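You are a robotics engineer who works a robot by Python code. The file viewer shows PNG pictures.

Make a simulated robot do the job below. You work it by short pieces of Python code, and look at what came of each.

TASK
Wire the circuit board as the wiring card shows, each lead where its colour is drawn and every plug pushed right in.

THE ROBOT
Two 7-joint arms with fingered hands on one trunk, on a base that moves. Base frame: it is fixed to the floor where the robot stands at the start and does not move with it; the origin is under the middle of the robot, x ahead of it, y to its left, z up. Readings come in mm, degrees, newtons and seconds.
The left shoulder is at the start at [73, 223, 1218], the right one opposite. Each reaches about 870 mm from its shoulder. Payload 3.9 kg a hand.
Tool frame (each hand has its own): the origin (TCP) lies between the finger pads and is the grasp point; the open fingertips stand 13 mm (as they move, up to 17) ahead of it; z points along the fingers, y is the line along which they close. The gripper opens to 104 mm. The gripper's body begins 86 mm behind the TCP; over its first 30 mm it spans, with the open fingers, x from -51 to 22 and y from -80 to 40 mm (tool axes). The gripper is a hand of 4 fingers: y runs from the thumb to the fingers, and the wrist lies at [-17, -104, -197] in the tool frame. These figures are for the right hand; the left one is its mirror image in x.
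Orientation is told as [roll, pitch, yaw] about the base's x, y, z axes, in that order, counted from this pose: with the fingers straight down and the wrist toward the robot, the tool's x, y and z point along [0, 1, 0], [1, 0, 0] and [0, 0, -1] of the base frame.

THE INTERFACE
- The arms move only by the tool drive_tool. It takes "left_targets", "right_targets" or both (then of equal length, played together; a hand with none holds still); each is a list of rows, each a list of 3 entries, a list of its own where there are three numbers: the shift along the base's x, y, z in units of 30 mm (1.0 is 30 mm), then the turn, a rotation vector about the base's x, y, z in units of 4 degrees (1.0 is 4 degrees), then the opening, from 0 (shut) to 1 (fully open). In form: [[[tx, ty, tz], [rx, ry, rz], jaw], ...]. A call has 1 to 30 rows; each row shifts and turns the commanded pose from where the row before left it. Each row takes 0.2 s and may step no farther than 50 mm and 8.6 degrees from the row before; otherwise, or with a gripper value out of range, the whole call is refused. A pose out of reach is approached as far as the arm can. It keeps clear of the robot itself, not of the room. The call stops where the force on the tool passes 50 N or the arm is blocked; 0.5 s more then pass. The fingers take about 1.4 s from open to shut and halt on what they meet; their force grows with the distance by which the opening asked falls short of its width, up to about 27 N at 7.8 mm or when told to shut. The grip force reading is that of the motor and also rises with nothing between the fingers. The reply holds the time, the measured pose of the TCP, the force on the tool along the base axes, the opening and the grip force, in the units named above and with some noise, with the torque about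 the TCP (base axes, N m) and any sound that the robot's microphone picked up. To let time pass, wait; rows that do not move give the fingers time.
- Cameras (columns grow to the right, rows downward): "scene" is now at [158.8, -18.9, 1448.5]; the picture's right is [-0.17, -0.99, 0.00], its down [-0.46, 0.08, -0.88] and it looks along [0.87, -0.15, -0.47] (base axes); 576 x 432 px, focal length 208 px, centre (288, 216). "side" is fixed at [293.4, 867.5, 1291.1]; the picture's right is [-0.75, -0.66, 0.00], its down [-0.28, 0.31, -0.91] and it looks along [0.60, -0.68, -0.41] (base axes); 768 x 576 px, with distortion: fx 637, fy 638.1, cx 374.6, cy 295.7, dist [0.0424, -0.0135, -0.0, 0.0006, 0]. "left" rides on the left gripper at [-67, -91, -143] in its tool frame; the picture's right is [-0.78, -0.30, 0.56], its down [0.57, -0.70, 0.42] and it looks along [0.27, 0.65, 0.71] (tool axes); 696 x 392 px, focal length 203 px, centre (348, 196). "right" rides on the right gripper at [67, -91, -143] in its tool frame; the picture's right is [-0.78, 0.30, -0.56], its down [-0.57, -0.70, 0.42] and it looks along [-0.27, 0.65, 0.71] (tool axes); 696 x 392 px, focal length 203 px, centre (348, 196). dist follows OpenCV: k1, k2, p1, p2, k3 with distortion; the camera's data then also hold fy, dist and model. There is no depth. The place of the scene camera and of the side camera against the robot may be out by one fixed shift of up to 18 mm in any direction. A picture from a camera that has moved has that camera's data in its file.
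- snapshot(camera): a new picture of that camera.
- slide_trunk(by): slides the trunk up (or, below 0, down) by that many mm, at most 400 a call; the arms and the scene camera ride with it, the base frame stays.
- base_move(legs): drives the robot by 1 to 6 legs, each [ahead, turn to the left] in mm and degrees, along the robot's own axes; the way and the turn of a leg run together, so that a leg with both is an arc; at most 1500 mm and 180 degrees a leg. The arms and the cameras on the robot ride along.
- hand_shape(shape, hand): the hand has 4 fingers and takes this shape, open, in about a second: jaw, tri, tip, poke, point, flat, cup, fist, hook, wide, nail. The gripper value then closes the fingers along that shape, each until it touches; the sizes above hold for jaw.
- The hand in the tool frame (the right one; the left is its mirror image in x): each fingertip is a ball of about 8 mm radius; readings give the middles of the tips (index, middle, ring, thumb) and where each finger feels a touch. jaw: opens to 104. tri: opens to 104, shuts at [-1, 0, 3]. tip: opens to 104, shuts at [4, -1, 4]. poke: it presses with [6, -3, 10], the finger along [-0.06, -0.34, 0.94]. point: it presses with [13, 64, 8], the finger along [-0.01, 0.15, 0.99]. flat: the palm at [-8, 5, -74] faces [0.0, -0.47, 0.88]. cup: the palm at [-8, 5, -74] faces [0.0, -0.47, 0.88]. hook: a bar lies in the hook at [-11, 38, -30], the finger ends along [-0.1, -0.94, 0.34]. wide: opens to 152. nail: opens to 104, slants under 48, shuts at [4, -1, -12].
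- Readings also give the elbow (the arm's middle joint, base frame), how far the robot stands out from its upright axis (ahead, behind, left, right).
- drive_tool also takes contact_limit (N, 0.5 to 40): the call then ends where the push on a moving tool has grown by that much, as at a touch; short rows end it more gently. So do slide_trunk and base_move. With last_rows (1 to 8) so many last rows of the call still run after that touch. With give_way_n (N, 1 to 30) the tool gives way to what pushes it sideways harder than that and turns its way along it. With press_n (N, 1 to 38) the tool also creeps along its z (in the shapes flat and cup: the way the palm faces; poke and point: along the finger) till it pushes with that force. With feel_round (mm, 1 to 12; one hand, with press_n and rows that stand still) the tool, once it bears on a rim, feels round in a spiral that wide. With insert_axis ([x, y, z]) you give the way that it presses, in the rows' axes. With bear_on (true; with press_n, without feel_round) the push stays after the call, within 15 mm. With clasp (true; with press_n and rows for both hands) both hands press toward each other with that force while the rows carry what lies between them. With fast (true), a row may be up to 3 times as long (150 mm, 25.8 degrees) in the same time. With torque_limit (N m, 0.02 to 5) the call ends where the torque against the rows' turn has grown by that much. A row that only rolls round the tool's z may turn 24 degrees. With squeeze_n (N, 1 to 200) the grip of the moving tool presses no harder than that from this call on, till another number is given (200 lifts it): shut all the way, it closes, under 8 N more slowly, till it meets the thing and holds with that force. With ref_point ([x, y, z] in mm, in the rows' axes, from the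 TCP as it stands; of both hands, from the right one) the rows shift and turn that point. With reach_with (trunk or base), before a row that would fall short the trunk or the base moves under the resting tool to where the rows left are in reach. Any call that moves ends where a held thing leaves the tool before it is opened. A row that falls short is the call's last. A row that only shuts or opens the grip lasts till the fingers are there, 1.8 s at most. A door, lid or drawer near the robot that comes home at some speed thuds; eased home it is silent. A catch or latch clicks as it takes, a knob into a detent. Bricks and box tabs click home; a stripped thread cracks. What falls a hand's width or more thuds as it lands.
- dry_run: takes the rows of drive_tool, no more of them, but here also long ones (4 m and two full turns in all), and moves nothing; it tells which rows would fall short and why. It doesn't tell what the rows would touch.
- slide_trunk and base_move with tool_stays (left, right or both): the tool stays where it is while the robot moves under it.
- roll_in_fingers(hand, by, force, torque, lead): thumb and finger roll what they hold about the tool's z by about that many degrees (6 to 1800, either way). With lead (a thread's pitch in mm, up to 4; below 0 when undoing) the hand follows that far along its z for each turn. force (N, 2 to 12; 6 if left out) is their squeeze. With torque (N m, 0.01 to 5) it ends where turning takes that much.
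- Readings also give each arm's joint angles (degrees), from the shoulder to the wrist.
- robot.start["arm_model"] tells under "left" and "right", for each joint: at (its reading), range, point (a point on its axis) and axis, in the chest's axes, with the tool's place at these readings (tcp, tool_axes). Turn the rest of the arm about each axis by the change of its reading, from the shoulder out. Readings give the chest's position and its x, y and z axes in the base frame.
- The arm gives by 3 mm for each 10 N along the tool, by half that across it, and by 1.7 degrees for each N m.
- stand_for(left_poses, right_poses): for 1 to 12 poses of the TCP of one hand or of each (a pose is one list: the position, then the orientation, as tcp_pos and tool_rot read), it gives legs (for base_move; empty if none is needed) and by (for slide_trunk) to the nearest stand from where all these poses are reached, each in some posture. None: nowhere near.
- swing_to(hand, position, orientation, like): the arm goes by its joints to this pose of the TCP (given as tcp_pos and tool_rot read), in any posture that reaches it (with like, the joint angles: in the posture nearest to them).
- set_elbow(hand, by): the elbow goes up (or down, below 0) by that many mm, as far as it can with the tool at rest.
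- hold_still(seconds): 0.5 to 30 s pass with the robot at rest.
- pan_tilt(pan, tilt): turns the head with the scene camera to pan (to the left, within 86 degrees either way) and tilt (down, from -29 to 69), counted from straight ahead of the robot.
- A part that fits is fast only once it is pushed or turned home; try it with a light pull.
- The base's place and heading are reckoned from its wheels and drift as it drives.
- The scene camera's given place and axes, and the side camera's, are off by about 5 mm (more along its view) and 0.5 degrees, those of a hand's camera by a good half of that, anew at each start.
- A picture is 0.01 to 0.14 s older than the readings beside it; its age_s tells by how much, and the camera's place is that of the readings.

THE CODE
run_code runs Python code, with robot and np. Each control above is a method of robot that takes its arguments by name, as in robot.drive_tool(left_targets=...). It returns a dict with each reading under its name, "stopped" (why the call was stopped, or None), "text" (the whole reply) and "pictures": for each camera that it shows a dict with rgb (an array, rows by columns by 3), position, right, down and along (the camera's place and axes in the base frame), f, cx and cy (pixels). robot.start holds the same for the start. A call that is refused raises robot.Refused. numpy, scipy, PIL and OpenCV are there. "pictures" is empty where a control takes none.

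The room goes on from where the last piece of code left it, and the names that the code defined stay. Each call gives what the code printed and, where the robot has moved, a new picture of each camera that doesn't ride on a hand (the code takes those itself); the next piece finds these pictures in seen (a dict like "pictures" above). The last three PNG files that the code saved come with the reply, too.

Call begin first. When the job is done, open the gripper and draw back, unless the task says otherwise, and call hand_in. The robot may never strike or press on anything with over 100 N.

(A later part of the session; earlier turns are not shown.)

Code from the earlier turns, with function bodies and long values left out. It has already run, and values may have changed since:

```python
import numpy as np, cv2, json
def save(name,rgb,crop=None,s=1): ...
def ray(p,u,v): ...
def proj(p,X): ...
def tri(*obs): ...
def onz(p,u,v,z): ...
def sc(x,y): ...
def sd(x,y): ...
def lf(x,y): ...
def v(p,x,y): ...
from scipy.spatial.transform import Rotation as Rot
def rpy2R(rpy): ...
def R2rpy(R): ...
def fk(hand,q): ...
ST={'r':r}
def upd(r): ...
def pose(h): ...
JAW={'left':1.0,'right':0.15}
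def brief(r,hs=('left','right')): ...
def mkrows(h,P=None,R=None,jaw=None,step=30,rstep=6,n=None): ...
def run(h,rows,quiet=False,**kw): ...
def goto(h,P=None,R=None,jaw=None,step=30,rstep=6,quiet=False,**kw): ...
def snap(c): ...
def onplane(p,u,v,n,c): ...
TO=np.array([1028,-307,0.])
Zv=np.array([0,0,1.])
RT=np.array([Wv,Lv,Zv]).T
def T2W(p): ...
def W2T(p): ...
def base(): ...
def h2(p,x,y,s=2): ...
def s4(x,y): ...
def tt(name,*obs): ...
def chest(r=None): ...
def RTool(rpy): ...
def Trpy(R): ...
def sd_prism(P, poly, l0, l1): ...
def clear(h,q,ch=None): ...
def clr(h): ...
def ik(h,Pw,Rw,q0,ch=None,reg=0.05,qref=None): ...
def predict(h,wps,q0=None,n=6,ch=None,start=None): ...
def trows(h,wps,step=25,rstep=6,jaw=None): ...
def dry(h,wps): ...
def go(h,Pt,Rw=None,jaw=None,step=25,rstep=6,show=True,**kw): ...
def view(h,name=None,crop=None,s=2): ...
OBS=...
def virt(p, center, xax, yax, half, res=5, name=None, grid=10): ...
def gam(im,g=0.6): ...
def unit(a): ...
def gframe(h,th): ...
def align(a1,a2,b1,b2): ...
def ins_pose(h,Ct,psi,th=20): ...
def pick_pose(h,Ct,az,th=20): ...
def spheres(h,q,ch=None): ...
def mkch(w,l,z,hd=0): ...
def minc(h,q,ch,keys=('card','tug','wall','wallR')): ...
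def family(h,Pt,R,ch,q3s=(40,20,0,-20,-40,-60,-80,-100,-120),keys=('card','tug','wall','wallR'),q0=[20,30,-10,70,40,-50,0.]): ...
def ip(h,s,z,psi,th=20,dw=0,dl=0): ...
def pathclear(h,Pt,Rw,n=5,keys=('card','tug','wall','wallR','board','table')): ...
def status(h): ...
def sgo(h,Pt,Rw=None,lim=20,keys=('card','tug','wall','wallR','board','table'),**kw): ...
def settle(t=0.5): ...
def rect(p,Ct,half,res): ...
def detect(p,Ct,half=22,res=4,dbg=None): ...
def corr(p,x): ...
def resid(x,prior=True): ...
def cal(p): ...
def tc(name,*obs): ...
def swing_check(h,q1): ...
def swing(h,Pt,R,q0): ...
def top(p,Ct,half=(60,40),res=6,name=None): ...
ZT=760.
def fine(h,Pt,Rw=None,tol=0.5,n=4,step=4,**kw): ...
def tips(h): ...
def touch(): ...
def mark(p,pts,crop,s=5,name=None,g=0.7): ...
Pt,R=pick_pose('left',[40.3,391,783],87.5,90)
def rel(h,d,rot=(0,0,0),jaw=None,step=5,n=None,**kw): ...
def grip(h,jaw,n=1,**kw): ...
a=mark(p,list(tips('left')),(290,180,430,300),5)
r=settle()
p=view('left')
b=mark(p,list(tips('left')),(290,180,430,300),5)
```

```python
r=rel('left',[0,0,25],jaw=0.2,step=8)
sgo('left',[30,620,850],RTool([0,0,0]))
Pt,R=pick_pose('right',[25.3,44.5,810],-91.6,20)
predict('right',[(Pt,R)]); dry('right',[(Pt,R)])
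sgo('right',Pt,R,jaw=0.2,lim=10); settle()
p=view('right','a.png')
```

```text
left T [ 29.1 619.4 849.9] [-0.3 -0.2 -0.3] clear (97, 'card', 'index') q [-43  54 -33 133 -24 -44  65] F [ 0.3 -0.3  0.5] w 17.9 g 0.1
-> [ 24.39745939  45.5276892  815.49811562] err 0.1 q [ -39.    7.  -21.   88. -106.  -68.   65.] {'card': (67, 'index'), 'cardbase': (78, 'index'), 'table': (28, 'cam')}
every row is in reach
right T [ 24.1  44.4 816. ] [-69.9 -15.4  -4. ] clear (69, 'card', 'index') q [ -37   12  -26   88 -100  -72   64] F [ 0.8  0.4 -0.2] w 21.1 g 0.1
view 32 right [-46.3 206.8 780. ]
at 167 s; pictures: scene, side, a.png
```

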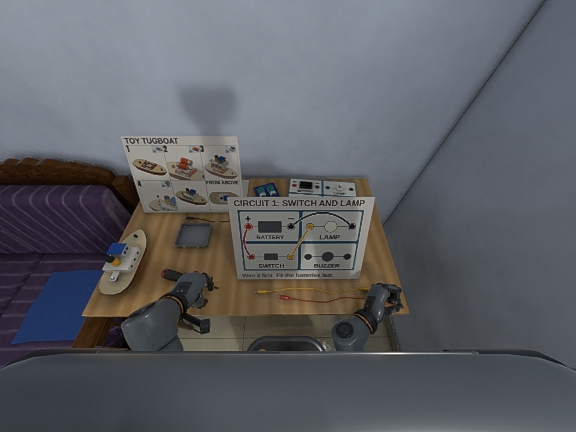

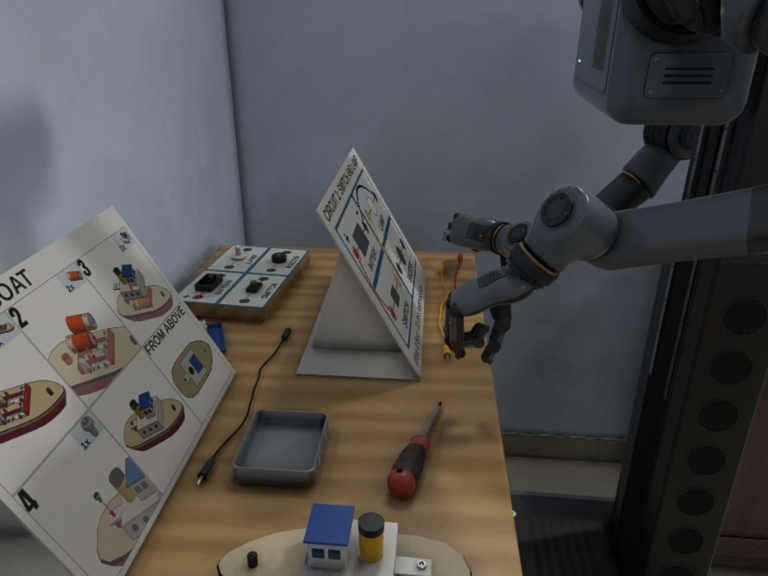

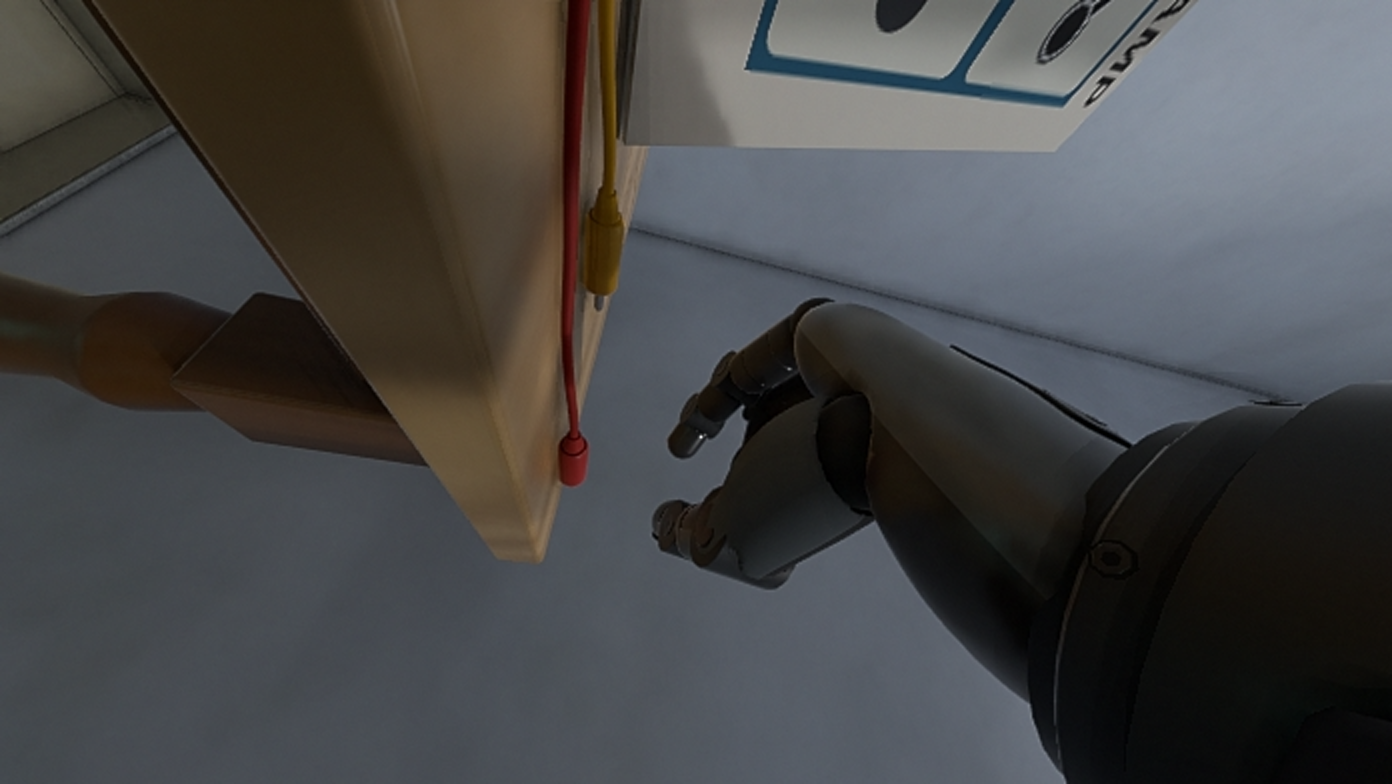

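```python
Pt,R=pick_pose('right',[25.3,44.5,785],-91.6,20); fine('right',Pt,R,tol=0.8); print(tips('right'))
r=rel('right',[0,0,-20],step=1.2,contact_limit=2); status('right'); print(tips('right'),touch(),r['right_fingertips'],r['right_moment'])
save('a.png',gam(snap('side')['rgb']),(400,200,540,320),7)
```

```text
(array([ 40.9,  43.5, 787.1]), array([  5.1,  45.6, 784.1]))
  stop: stopped in row 17 (right hand): the force on the tool changed by as much as was asked; the commanded pose now 
right T [ 23.2  45.4 772.2] [-70.1 -14.9  -4.4] clear (48, 'card', 'index') q [-31  12 -28  77 -98 -77  70] F [ 0.7 -1.2  1.8] w 21.5 g 0.2
(array([ 41.5,  42.7, 768.3]), array([  4.5,  44.2, 766.7])) ['right_touch: [-, -, -, [4.9, -21.3, 7.8]]'] [[7.6, 16.8, 4.1], [-10.4, -3.2, -46.1], [-29.9, -7.1, -53.6], [-0.4, -19.4, 2.7]] [-0.03, -0.02, 0.02]
at 175 s; pictures: scene, side, a.png
```

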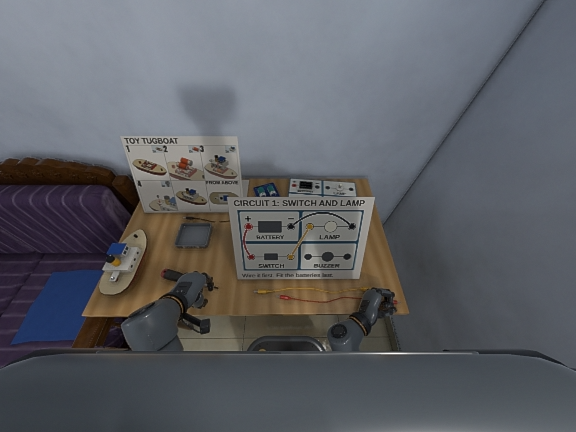

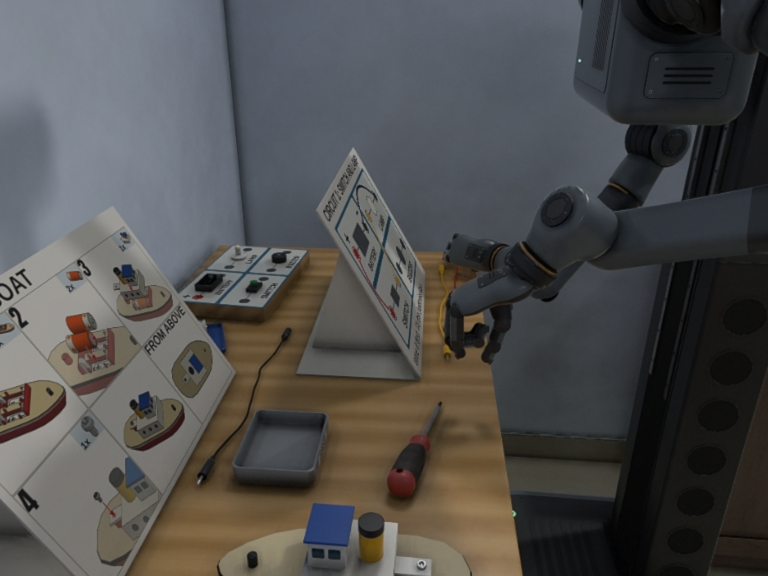

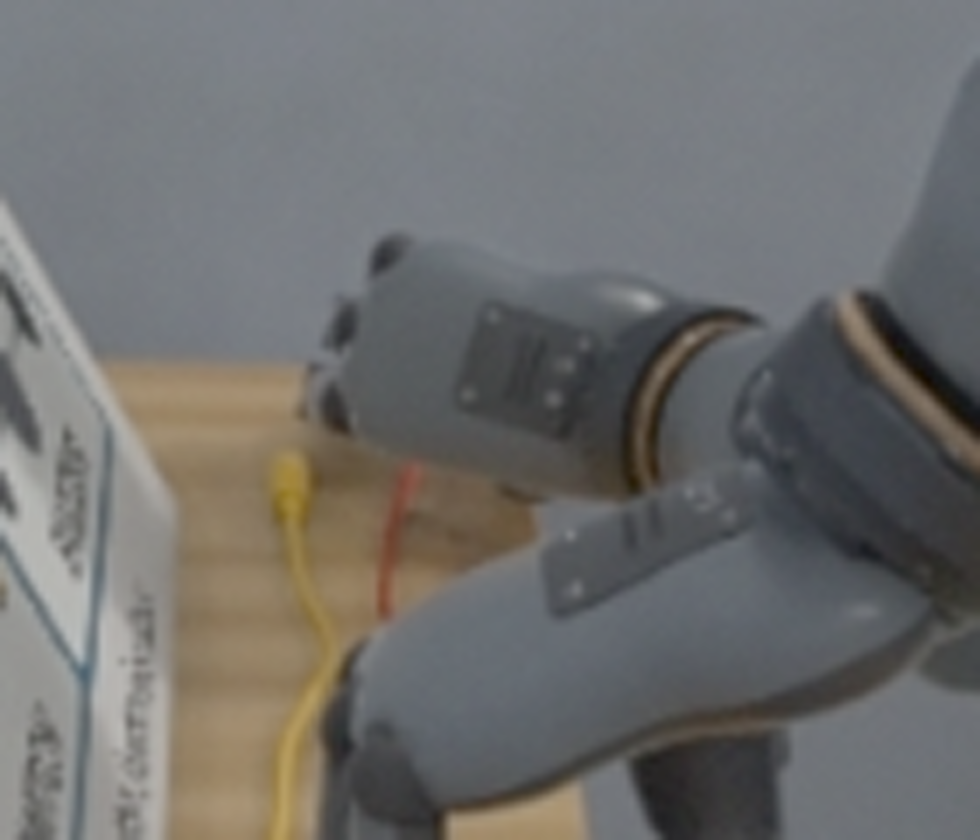

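```python
r=rel('right',[2.0,0.5,0.3],n=2); status('right'); print(tips('right'),touch())
r=grip('right',0,squeeze_n=8); r=settle(); status('right'); print(tips('right'),touch(),r['right_fingertips'])
r=rel('right',[0,0,10],step=2.5); r=settle(); status('right'); print(tips('right'),touch(),r['right_fingertips'])
if not r['stopped'] and r['right_width']>6:
    r=rel('right',[0,0,30],step=5); r=settle(); status('right'); print(tips('right'),touch(),r['right_fingertips'])
p=view('right','a.png'); mark(p,list(tips('right')),(270,180,410,300),7,'b.png')
```

```text
right T [ 25.8  44.8 772.6] [-70.2 -14.9  -4.4] clear (46, 'card', 'index') q [-31  12 -28  77 -98 -77  69] F [-0.9 -1.2  2.8] w 21.2 g 0.0
(array([ 44. ,  42.1, 768.7]), array([  4.9,  42.7, 766.2])) ['right_touch: [-, -, -, [4.2, -24.6, 10.7]]']
right T [ 25.9  44.9 772.1] [-70.1 -15.   -4.4] clear (46, 'card', 'index') q [-31  12 -28  77 -98 -77  70] F [ 0.5 -0.5 -0.1] w 4.8 g 3.1
(array([ 37.1,  42.4, 765.4]), array([ 15.1,  42.7, 769.1])) ['right_touch: [[7.4, 4.4, 3.6], -, -, [2.1, -4.6, 5.1]]'] [[8.3, 9.2, 4.8], [-10.9, -3.9, -55.4], [-29.2, -6.7, -63.1], [-0.9, -11.0, 2.9]]
right T [ 25.   46.9 782.7] [-70.1 -15.   -4.4] clear (50, 'card', 'index') q [-32  13 -28  80 -98 -76  68] F [ 0.  -0.3  0. ] w 5.7 g 5.8
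(array([ 36.2,  44.4, 776. ]), array([ 12.9,  44.5, 779.6])) ['right_touch: [[6.9, 4.0, 4.2], -, -, [1.6, -6.6, 3.4]]'] [[8.3, 9.2, 4.8], [-10.7, -2.7, -55.7], [-30.1, -4.9, -62.4], [-1.2, -12.3, 3.1]]
view 33 right [-47.4 209.9 745.1]
at 180 s; pictures: scene, side, a.png, b.png
```

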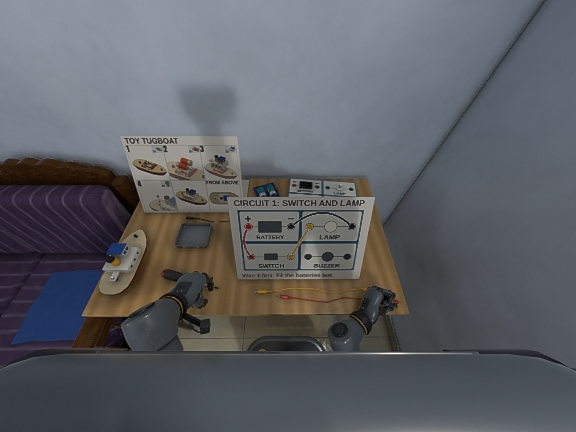

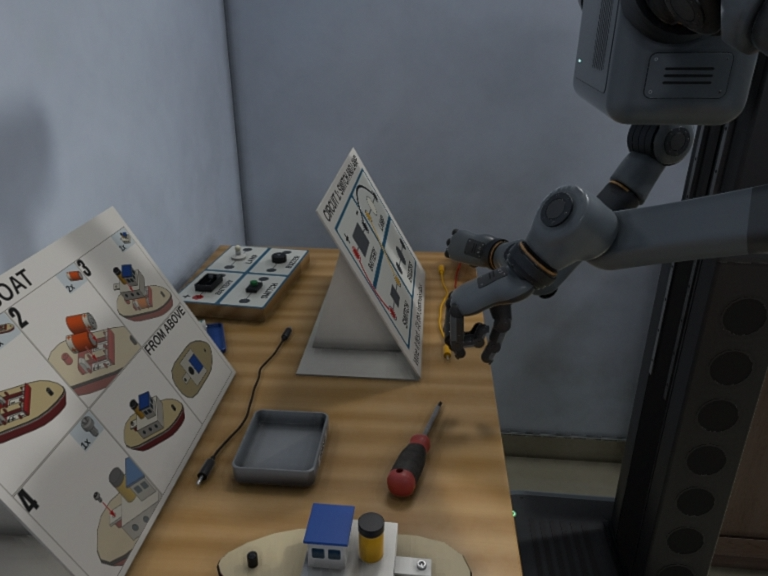

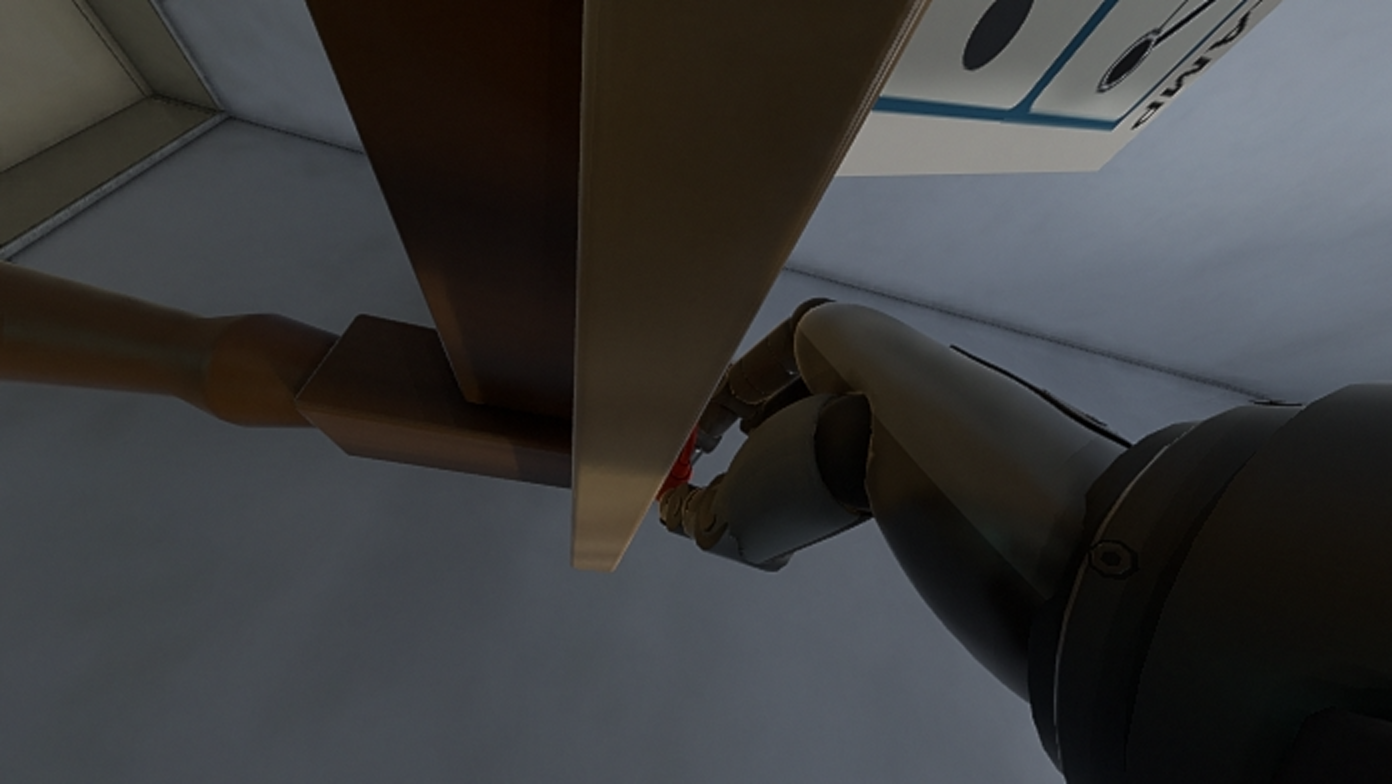

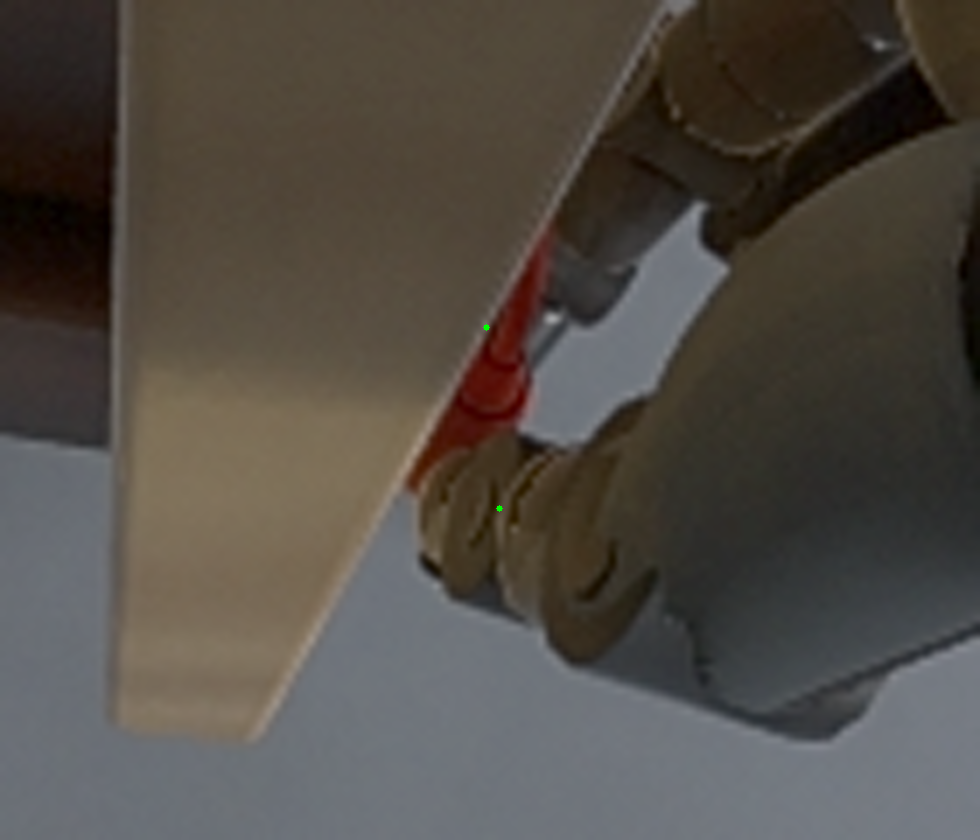

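```python
r=rel('right',[0,10,45],step=5); r=settle(); status('right'); print(tips('right'),touch(),r['right_fingertips'])
p=view('right','a.png')
def plugpts(h,th,a=19):
    c,n,pp,d=gframe(h,th); P,R=pose(h); return [W2T(P+R@(c+pp*t)) for t in (a+14,a,a-28,a-37)]
mark(p,plugpts('right',20),(270,180,410,300),7,'b.png')
```

```text
right T [ 26.1  55.4 827.5] [-70.1 -15.   -4.4] clear (69, 'card', 'index') q [-36  14 -29  91 -97 -76  61] F [-0.  -0.1 -0.8] w 5.9 g 7.1
(array([ 37.5,  53.4, 821.4]), array([ 13.9,  53. , 824.4])) ['right_touch: [[7.1, 3.2, 4.3], -, -, [1.7, -6.0, 3.4]]'] [[8.0, 9.6, 4.1], [-10.3, -1.7, -57.5], [-30.0, -5.2, -64.2], [-1.2, -12.3, 3.1]]
view 34 right [-45.1 218.2 790.8]
at 183 s; pictures: scene, side, a.png, b.png
```

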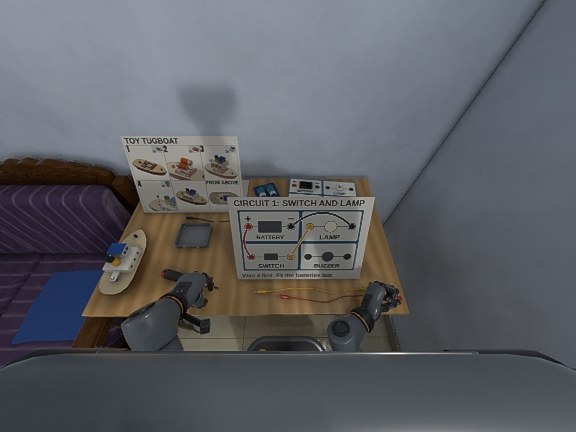

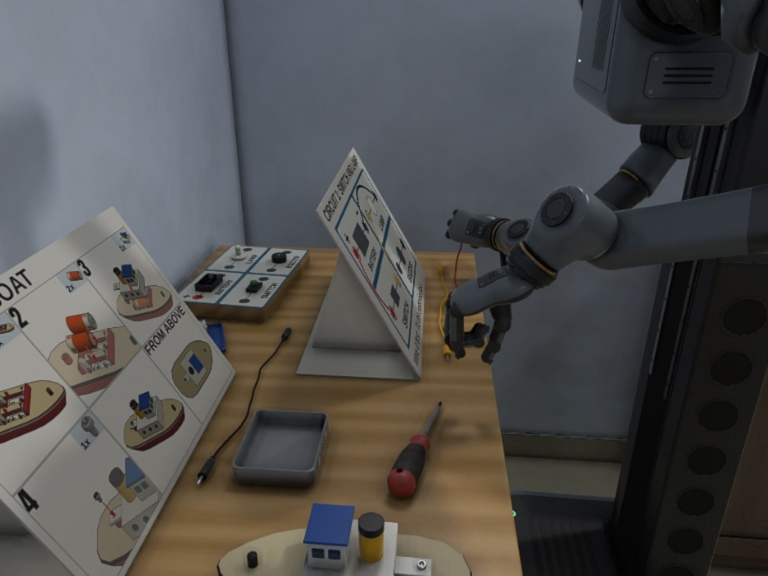

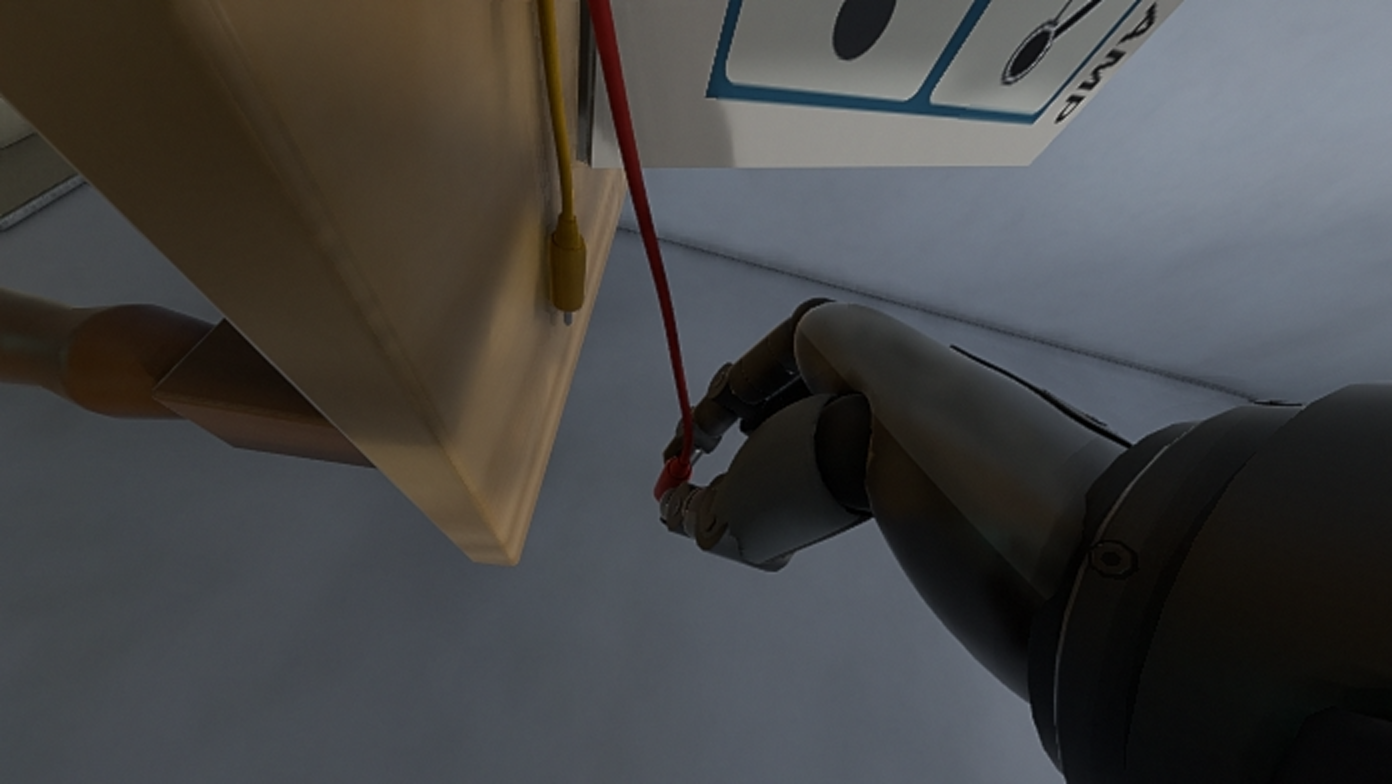

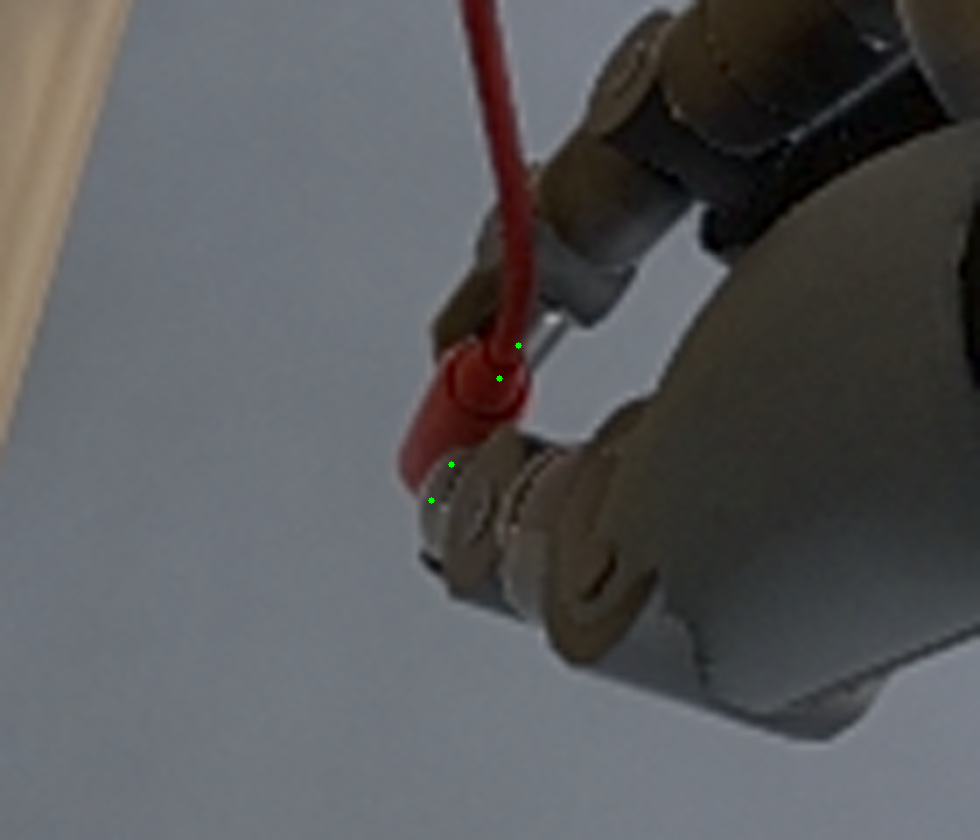

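```python
def ppose(h,Ct,az,el,th=20):
    # pinch centre at Ct, pin toward azimuth az, el degrees below the horizontal
    c,n,p,d=gframe(h,th); a=np.radians(az); e=np.radians(el); u=np.array([np.cos(a),np.sin(a),0])
    R=RT@align(p,d,u*np.cos(e)-Zv*np.sin(e),-u*np.sin(e)-Zv*np.cos(e)); return (RT.T@(T2W(Ct)-R@c-TO)).round(1),R
sgo('right',*ppose('right',[28,85,825],-91.6,50),lim=10,step=10,rstep=4); print(touch())
r=upd(robot.hand_shape(shape='nail',hand='left')); JAW['left']=1
r=grip('left',0.24); print(r['left_fingertips'],r['left_width'])
sgo('left',[30,470,820],RTool([0,0,0])); settle(); p=view('left','a.png'); top(p,[40,380,766],(70,50),7,'b.png')
```

```text
right T [ 28.1  80.3 828.4] [-19.6  -8.2 -15. ] clear (81, 'card', 'index') q [-50  19 -24 121 -54 -48  57] F [ 0.7 -0.3 -0.9] w 5.9 g 7.5
['right_touch: [[6.4, 4.2, 3.4], -, -, [1.7, -5.9, 2.7]]']
[[-8.9, 18.4, -11.7], [10.7, -3.0, -45.8], [29.4, -7.3, -53.4], [-1.8, -21.2, -14.2]] 24.9
left T [ 31.2 470.5 821.5] [-0.1 -0.1 -0.2] clear (66, 'card', 'index') q [-30  30 -54 122 -39 -60  63] F [0.  0.4 0.4] w 24.5 g 0.1
view 35 left [-60.5 403.1 963.1]
at 191 s; pictures: scene, side, a.png, b.png
```

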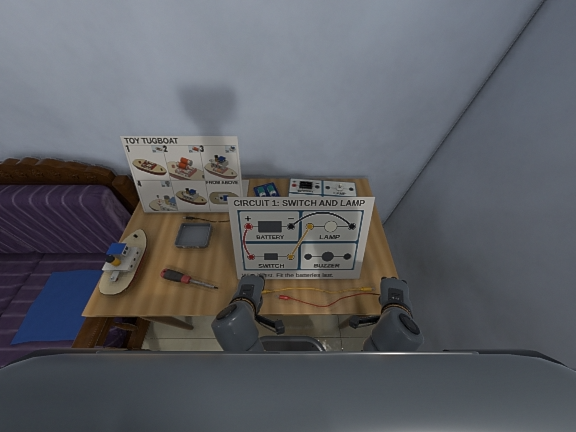

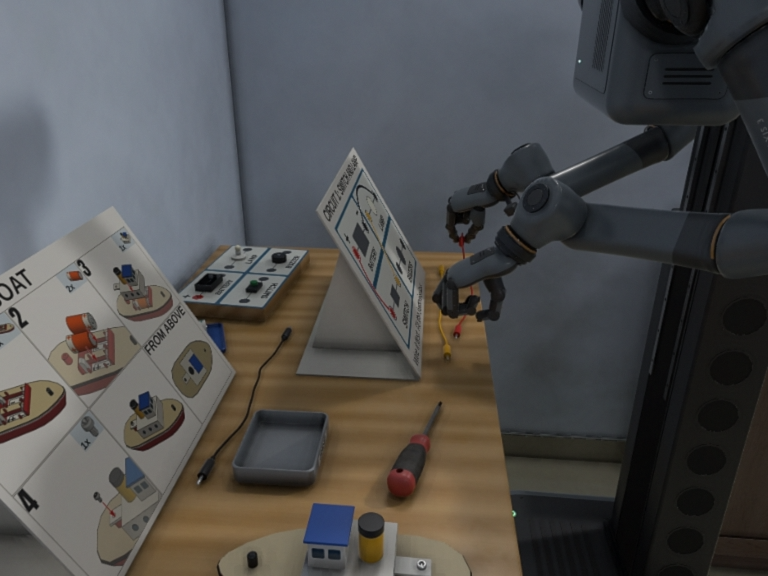

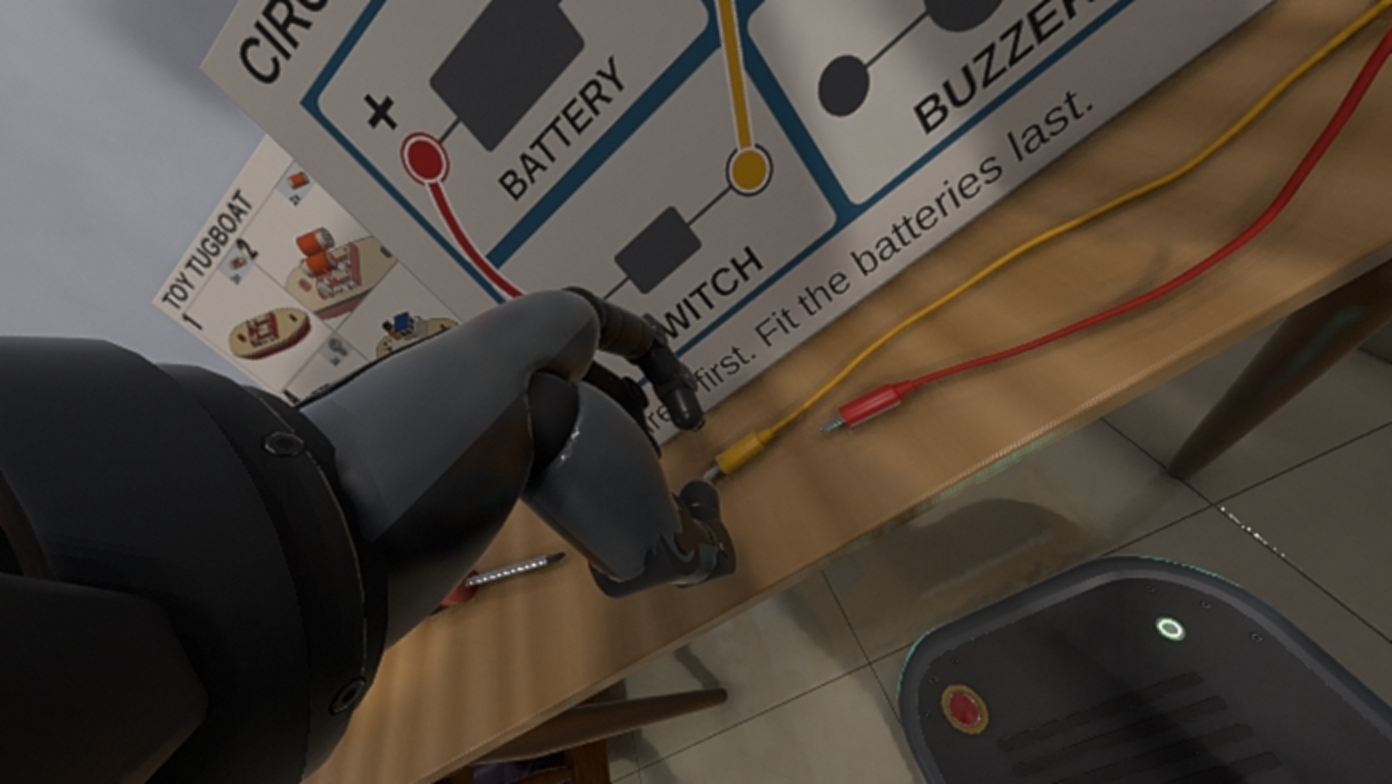

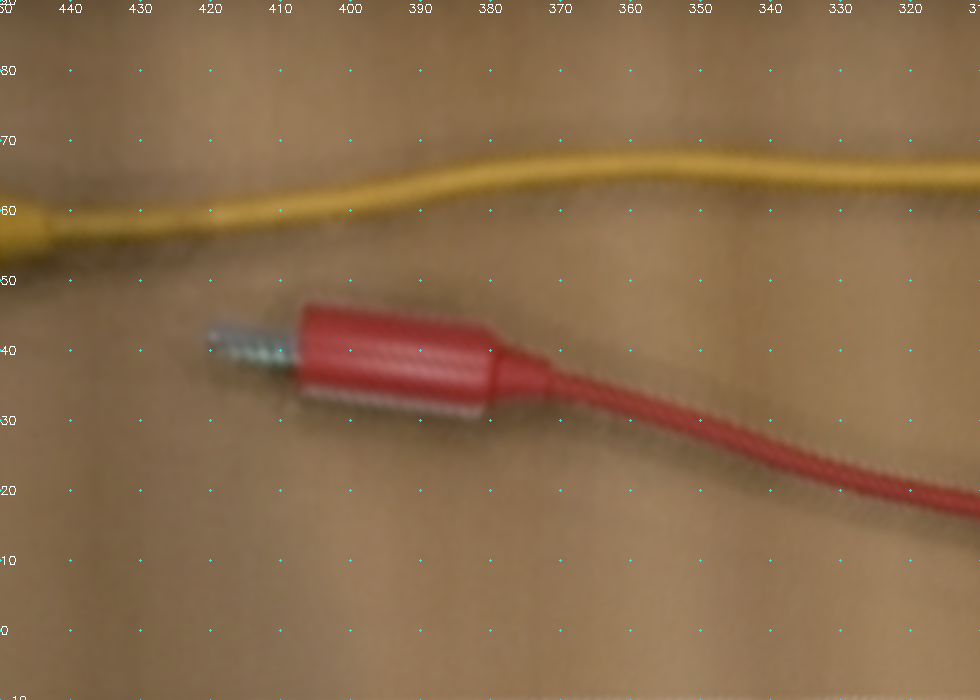

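```python
def nail_over(h,Cw,az,z):
    m=1 if h=='right' else -1
    psi=((az-90+90)%180-90)-m*12
    R=RTool([0,0,psi]); f=np.array(ST['r'][h+'_fingertips']); mid=(f[0]+f[3])/2
    return RT.T@(T2W([Cw[0],Cw[1],z])-R@mid-TO),R
r=grip('left',0.2)
Pt,R=nail_over('left',[38,393.3],83.4,795); sgo('left',Pt,R,lim=5)
Pt,R=nail_over('left',[38,393.3],83.4,783); fine('left',Pt,R,tol=0.8,n=3); print(tips('left'))
r=rel('left',[0,0,-20],step=1.5,contact_limit=2); status('left'); print(tips('left'),touch())
p=view('left'); a=mark(p,list(tips('left')),(290,180,430,300),5)
r=grip('left',0,n=8,squeeze_n=5,press_n=3); status('left'); print(tips('left'),touch())
r=rel('left',[0,0,16],step=8); r=settle(); status('left'); print(tips('left'),touch())
p=view('left'); b=mark(p,list(tips('left')),(290,180,430,300),5); save('a.png',np.hstack([a,b]))
```

```text
left T [ 37.5 398.2 779.9] [0.4 0.2 5.8] clear (41, 'card', 'index') q [-25  15 -59 104 -48 -64  72] F [-0.4 -0.3  0.2] w 20.1 g 0.1
(array([ 56.5, 389.9, 784.3]), array([ 19.7, 394.4, 784.1]))
  stop: stopped in row 13 (left hand): the force on the tool changed by as much as was asked; the commanded pose now l
left T [ 39.1 397.2 756.2] [ 0.  -0.3  5.2] clear (26, 'card', 'index') q [-24  14 -58  99 -49 -60  76] F [ 0.1 -0.2  0.2] w 20.1 g 0.0
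(array([ 56.5, 390. , 769. ]), array([ 19.7, 394.5, 768.8])) ['left_touch: [-, -, -, [-6.0, -13.8, -3.4]]', 'right_touch: [[6.8, 3.8, 4.3], -, -, [2.8, -5.7, 3.9]]']
view 36 left [-44.4 323.7 897.6]
left T [ 41.  398.3 754.7] [-0.1 -0.4  5.2] clear (25, 'card', 'index') q [-23  14 -58  99 -49 -60  76] F [0.  0.7 3.2] w 6.9 g 5.0
(array([ 49.4, 390.5, 766.6]), array([ 27.1, 396.6, 768.9])) ['left_touch: [[-6.0, 2.7, -11.5], -, -, [-2.7, -6.9, -11.8]]', 'right_touch: [[6.4, 3.9, 3.7], -, -, [1.8, -5.8, 4.0]]']
left T [ 38.9 396.9 771.2] [ 0.  -0.3  5.2] clear (34, 'card', 'index') q [-24  15 -58 102 -48 -61  73] F [0.  0.2 0.2] w 6.8 g 5.5
(array([ 48.2, 390.1, 783.7]), array([ 25. , 395.1, 785.4])) ['left_touch: [[-5.9, 3.2, -11.6], -, -, [-3.1, -7.8, -10.7]]', 'right_touch: [[7.2, 4.3, 3.9], -, -, [1.7, -5.9, 3.9]]']
view 37 left [-43.7 322.6 913.7]
at 203 s; pictures: scene, side, a.png
```

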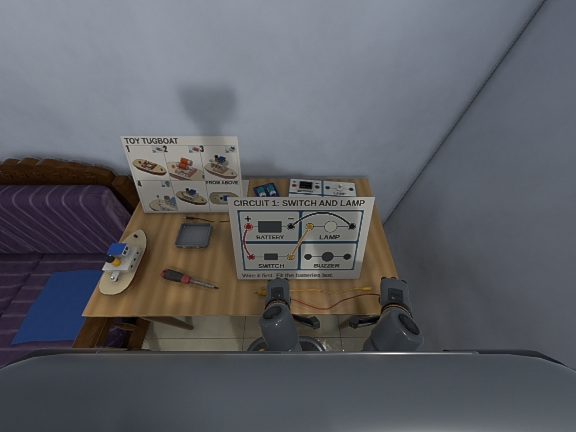

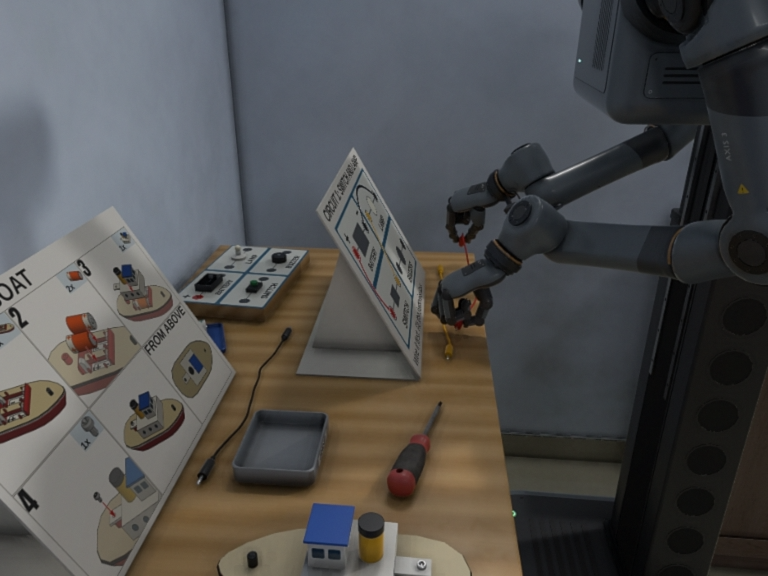

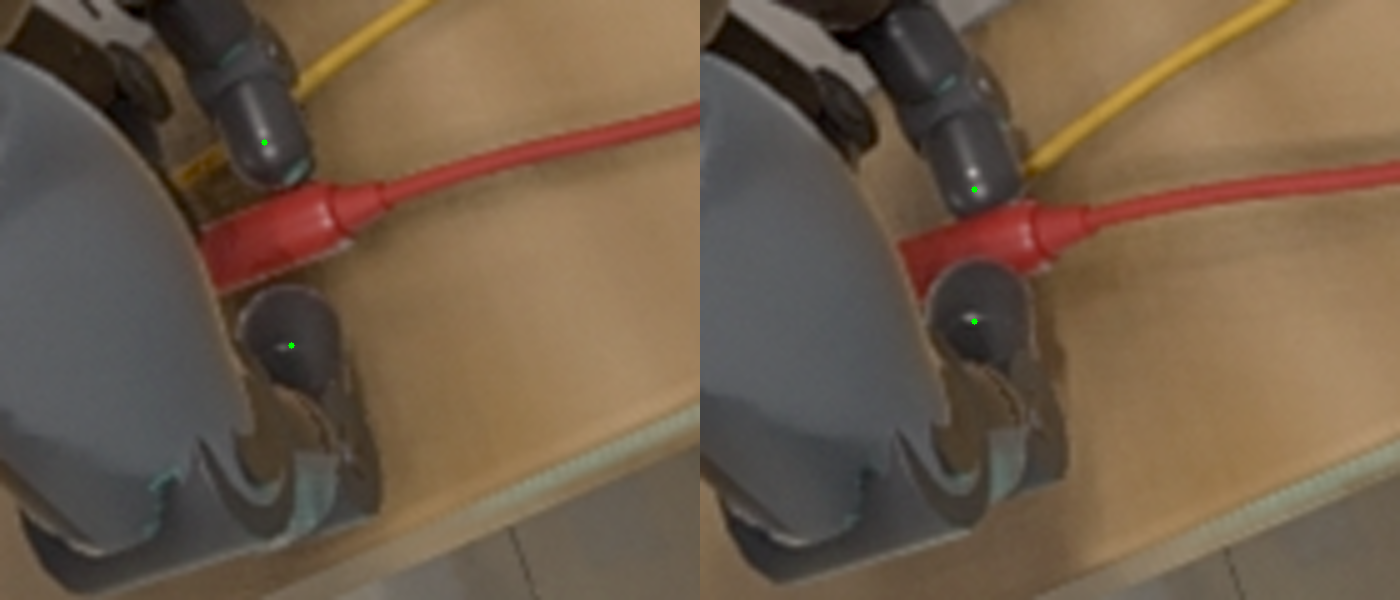

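```python
def both(Pl,Rl,Pr,Rr,step=15,rstep=4,check=True,lim=20,keys=('card','tug','wall','wallR'),**kw):
    rows={}; n=1; dd={}
    for h,Pt,Rw in (('left',Pl,Rl),('right',Pr,Rr)):
        p0,Ra=pose(h); Rw=Ra if Rw is None else Rw; Pt=W2T(p0) if Pt is None else Pt
        if check:
            w,e=pathclear(h,Pt,Rw,keys=keys)
            if w[0]<lim or e>2: raise Exception(f'unsafe {h} {Pt} {w} {e}')
        dp=T2W(Pt)-p0; rv=np.degrees(Rot.from_matrix(Rw@Ra.T).as_rotvec()); dd[h]=(dp,rv)
        n=max(n,int(np.ceil(max(np.linalg.norm(dp)/step,np.linalg.norm(rv)/rstep))))
    for i in range(0,n,30):
        k=min(30,n-i)
        r=upd(robot.drive_tool(**{h+'_targets':[[list(map(float,dd[h][0]/n/30)),list(map(float,dd[h][1]/n/4)),float(JAW[h])]]*k for h in dd},**kw))
        if r['stopped']: print('STOP',r['stopped']); break
    for ln in r['text'].split('\n'):
        if 'sound' in ln or 'heard' in ln or 'reach' in ln: print('  >>',ln)
    status('left');status('right'); return r
def Tp(h): return W2T(pose(h)[0])
def rotT(h,ax,deg): return Rot.from_rotvec(RT@np.array(ax,float)*np.radians(deg)).as_matrix()@pose(h)[1]
r=both(Tp('left')+[-12,0,8],rotT('left',[0,0,1],6),Tp('right')+[0,-10,0],None)
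r=both(Tp('left')+[0,175,0],None,Tp('right')+[0,175,0],None); print(touch())
r=rel('left',[0,0,-28],step=2,contact_limit=2); status('left'); print(tips('left'))
r=grip('left',0.2); r=rel('left',[0,0,40],step=8)
sgo('left',[25,640,820],RTool([0,0,0])); settle(); p=view('left','a.png'); top(p,[30,550,766],(70,50),7,'b.png')
```

```text
left T [ 27.7 397.4 779.3] [-0.1 -0.1 11.2] clear (47, 'card', 'index') q [-27  12 -59 103 -52 -65  78] F [-0.  -0.4  0.1] w 6.8 g 5.3
right T [ 26.   72.  828.8] [-19.6  -8.2 -15.2] clear (86, 'card', 'index') q [-50  20 -23 121 -53 -47  57] F [-0.1  0.2  1.1] w 5.4 g 5.0
left T [ 27.5 572.9 779.7] [-0.3 -0.1 11.3] clear (49, 'card', 'index') q [-36  37 -42 118 -38 -50  76] F [-0.8  0.2 -0.8] w 6.8 g 5.4
right T [ 27.4 246.4 829.9] [-19.7  -8.4 -15.1] clear (72, 'card', 'index') q [-39  13 -49 112 -69 -70  66] F [ 0.4  0.6 -0.6] w 5.4 g 3.7
['left_touch: [[-6.7, 2.2, -11.7], -, -, [-2.3, -7.8, -10.7]]', 'right_touch: [[7.3, 4.1, 3.9], -, -, [4.3, -5.9, 3.8]]']
  stop: stopped in row 14 (left hand): the force on the tool changed by as much as was asked; the commanded pose now l
left T [ 26.5 572.4 754. ] [-0.2 -0.2 11.3] clear (37, 'card', 'index') q [-34  35 -43 112 -41 -48  79] F [ 0.1 -0.1  1.5] w 6.9 g 4.5
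(array([ 35.5, 566. , 765.3]), array([ 12.9, 569.2, 768.3]))
left T [ 20.1 642.3 820.9] [-0.1 -0.2 -0.3] clear (103, 'card', 'index') q [-43  56 -32 128 -28 -38  72] F [-0.1 -0.1  0. ] w 22.3 g 0.1
view 38 left [-70.8 573.9 964.9]
at 214 s; pictures: scene, side, a.png, b.png
```

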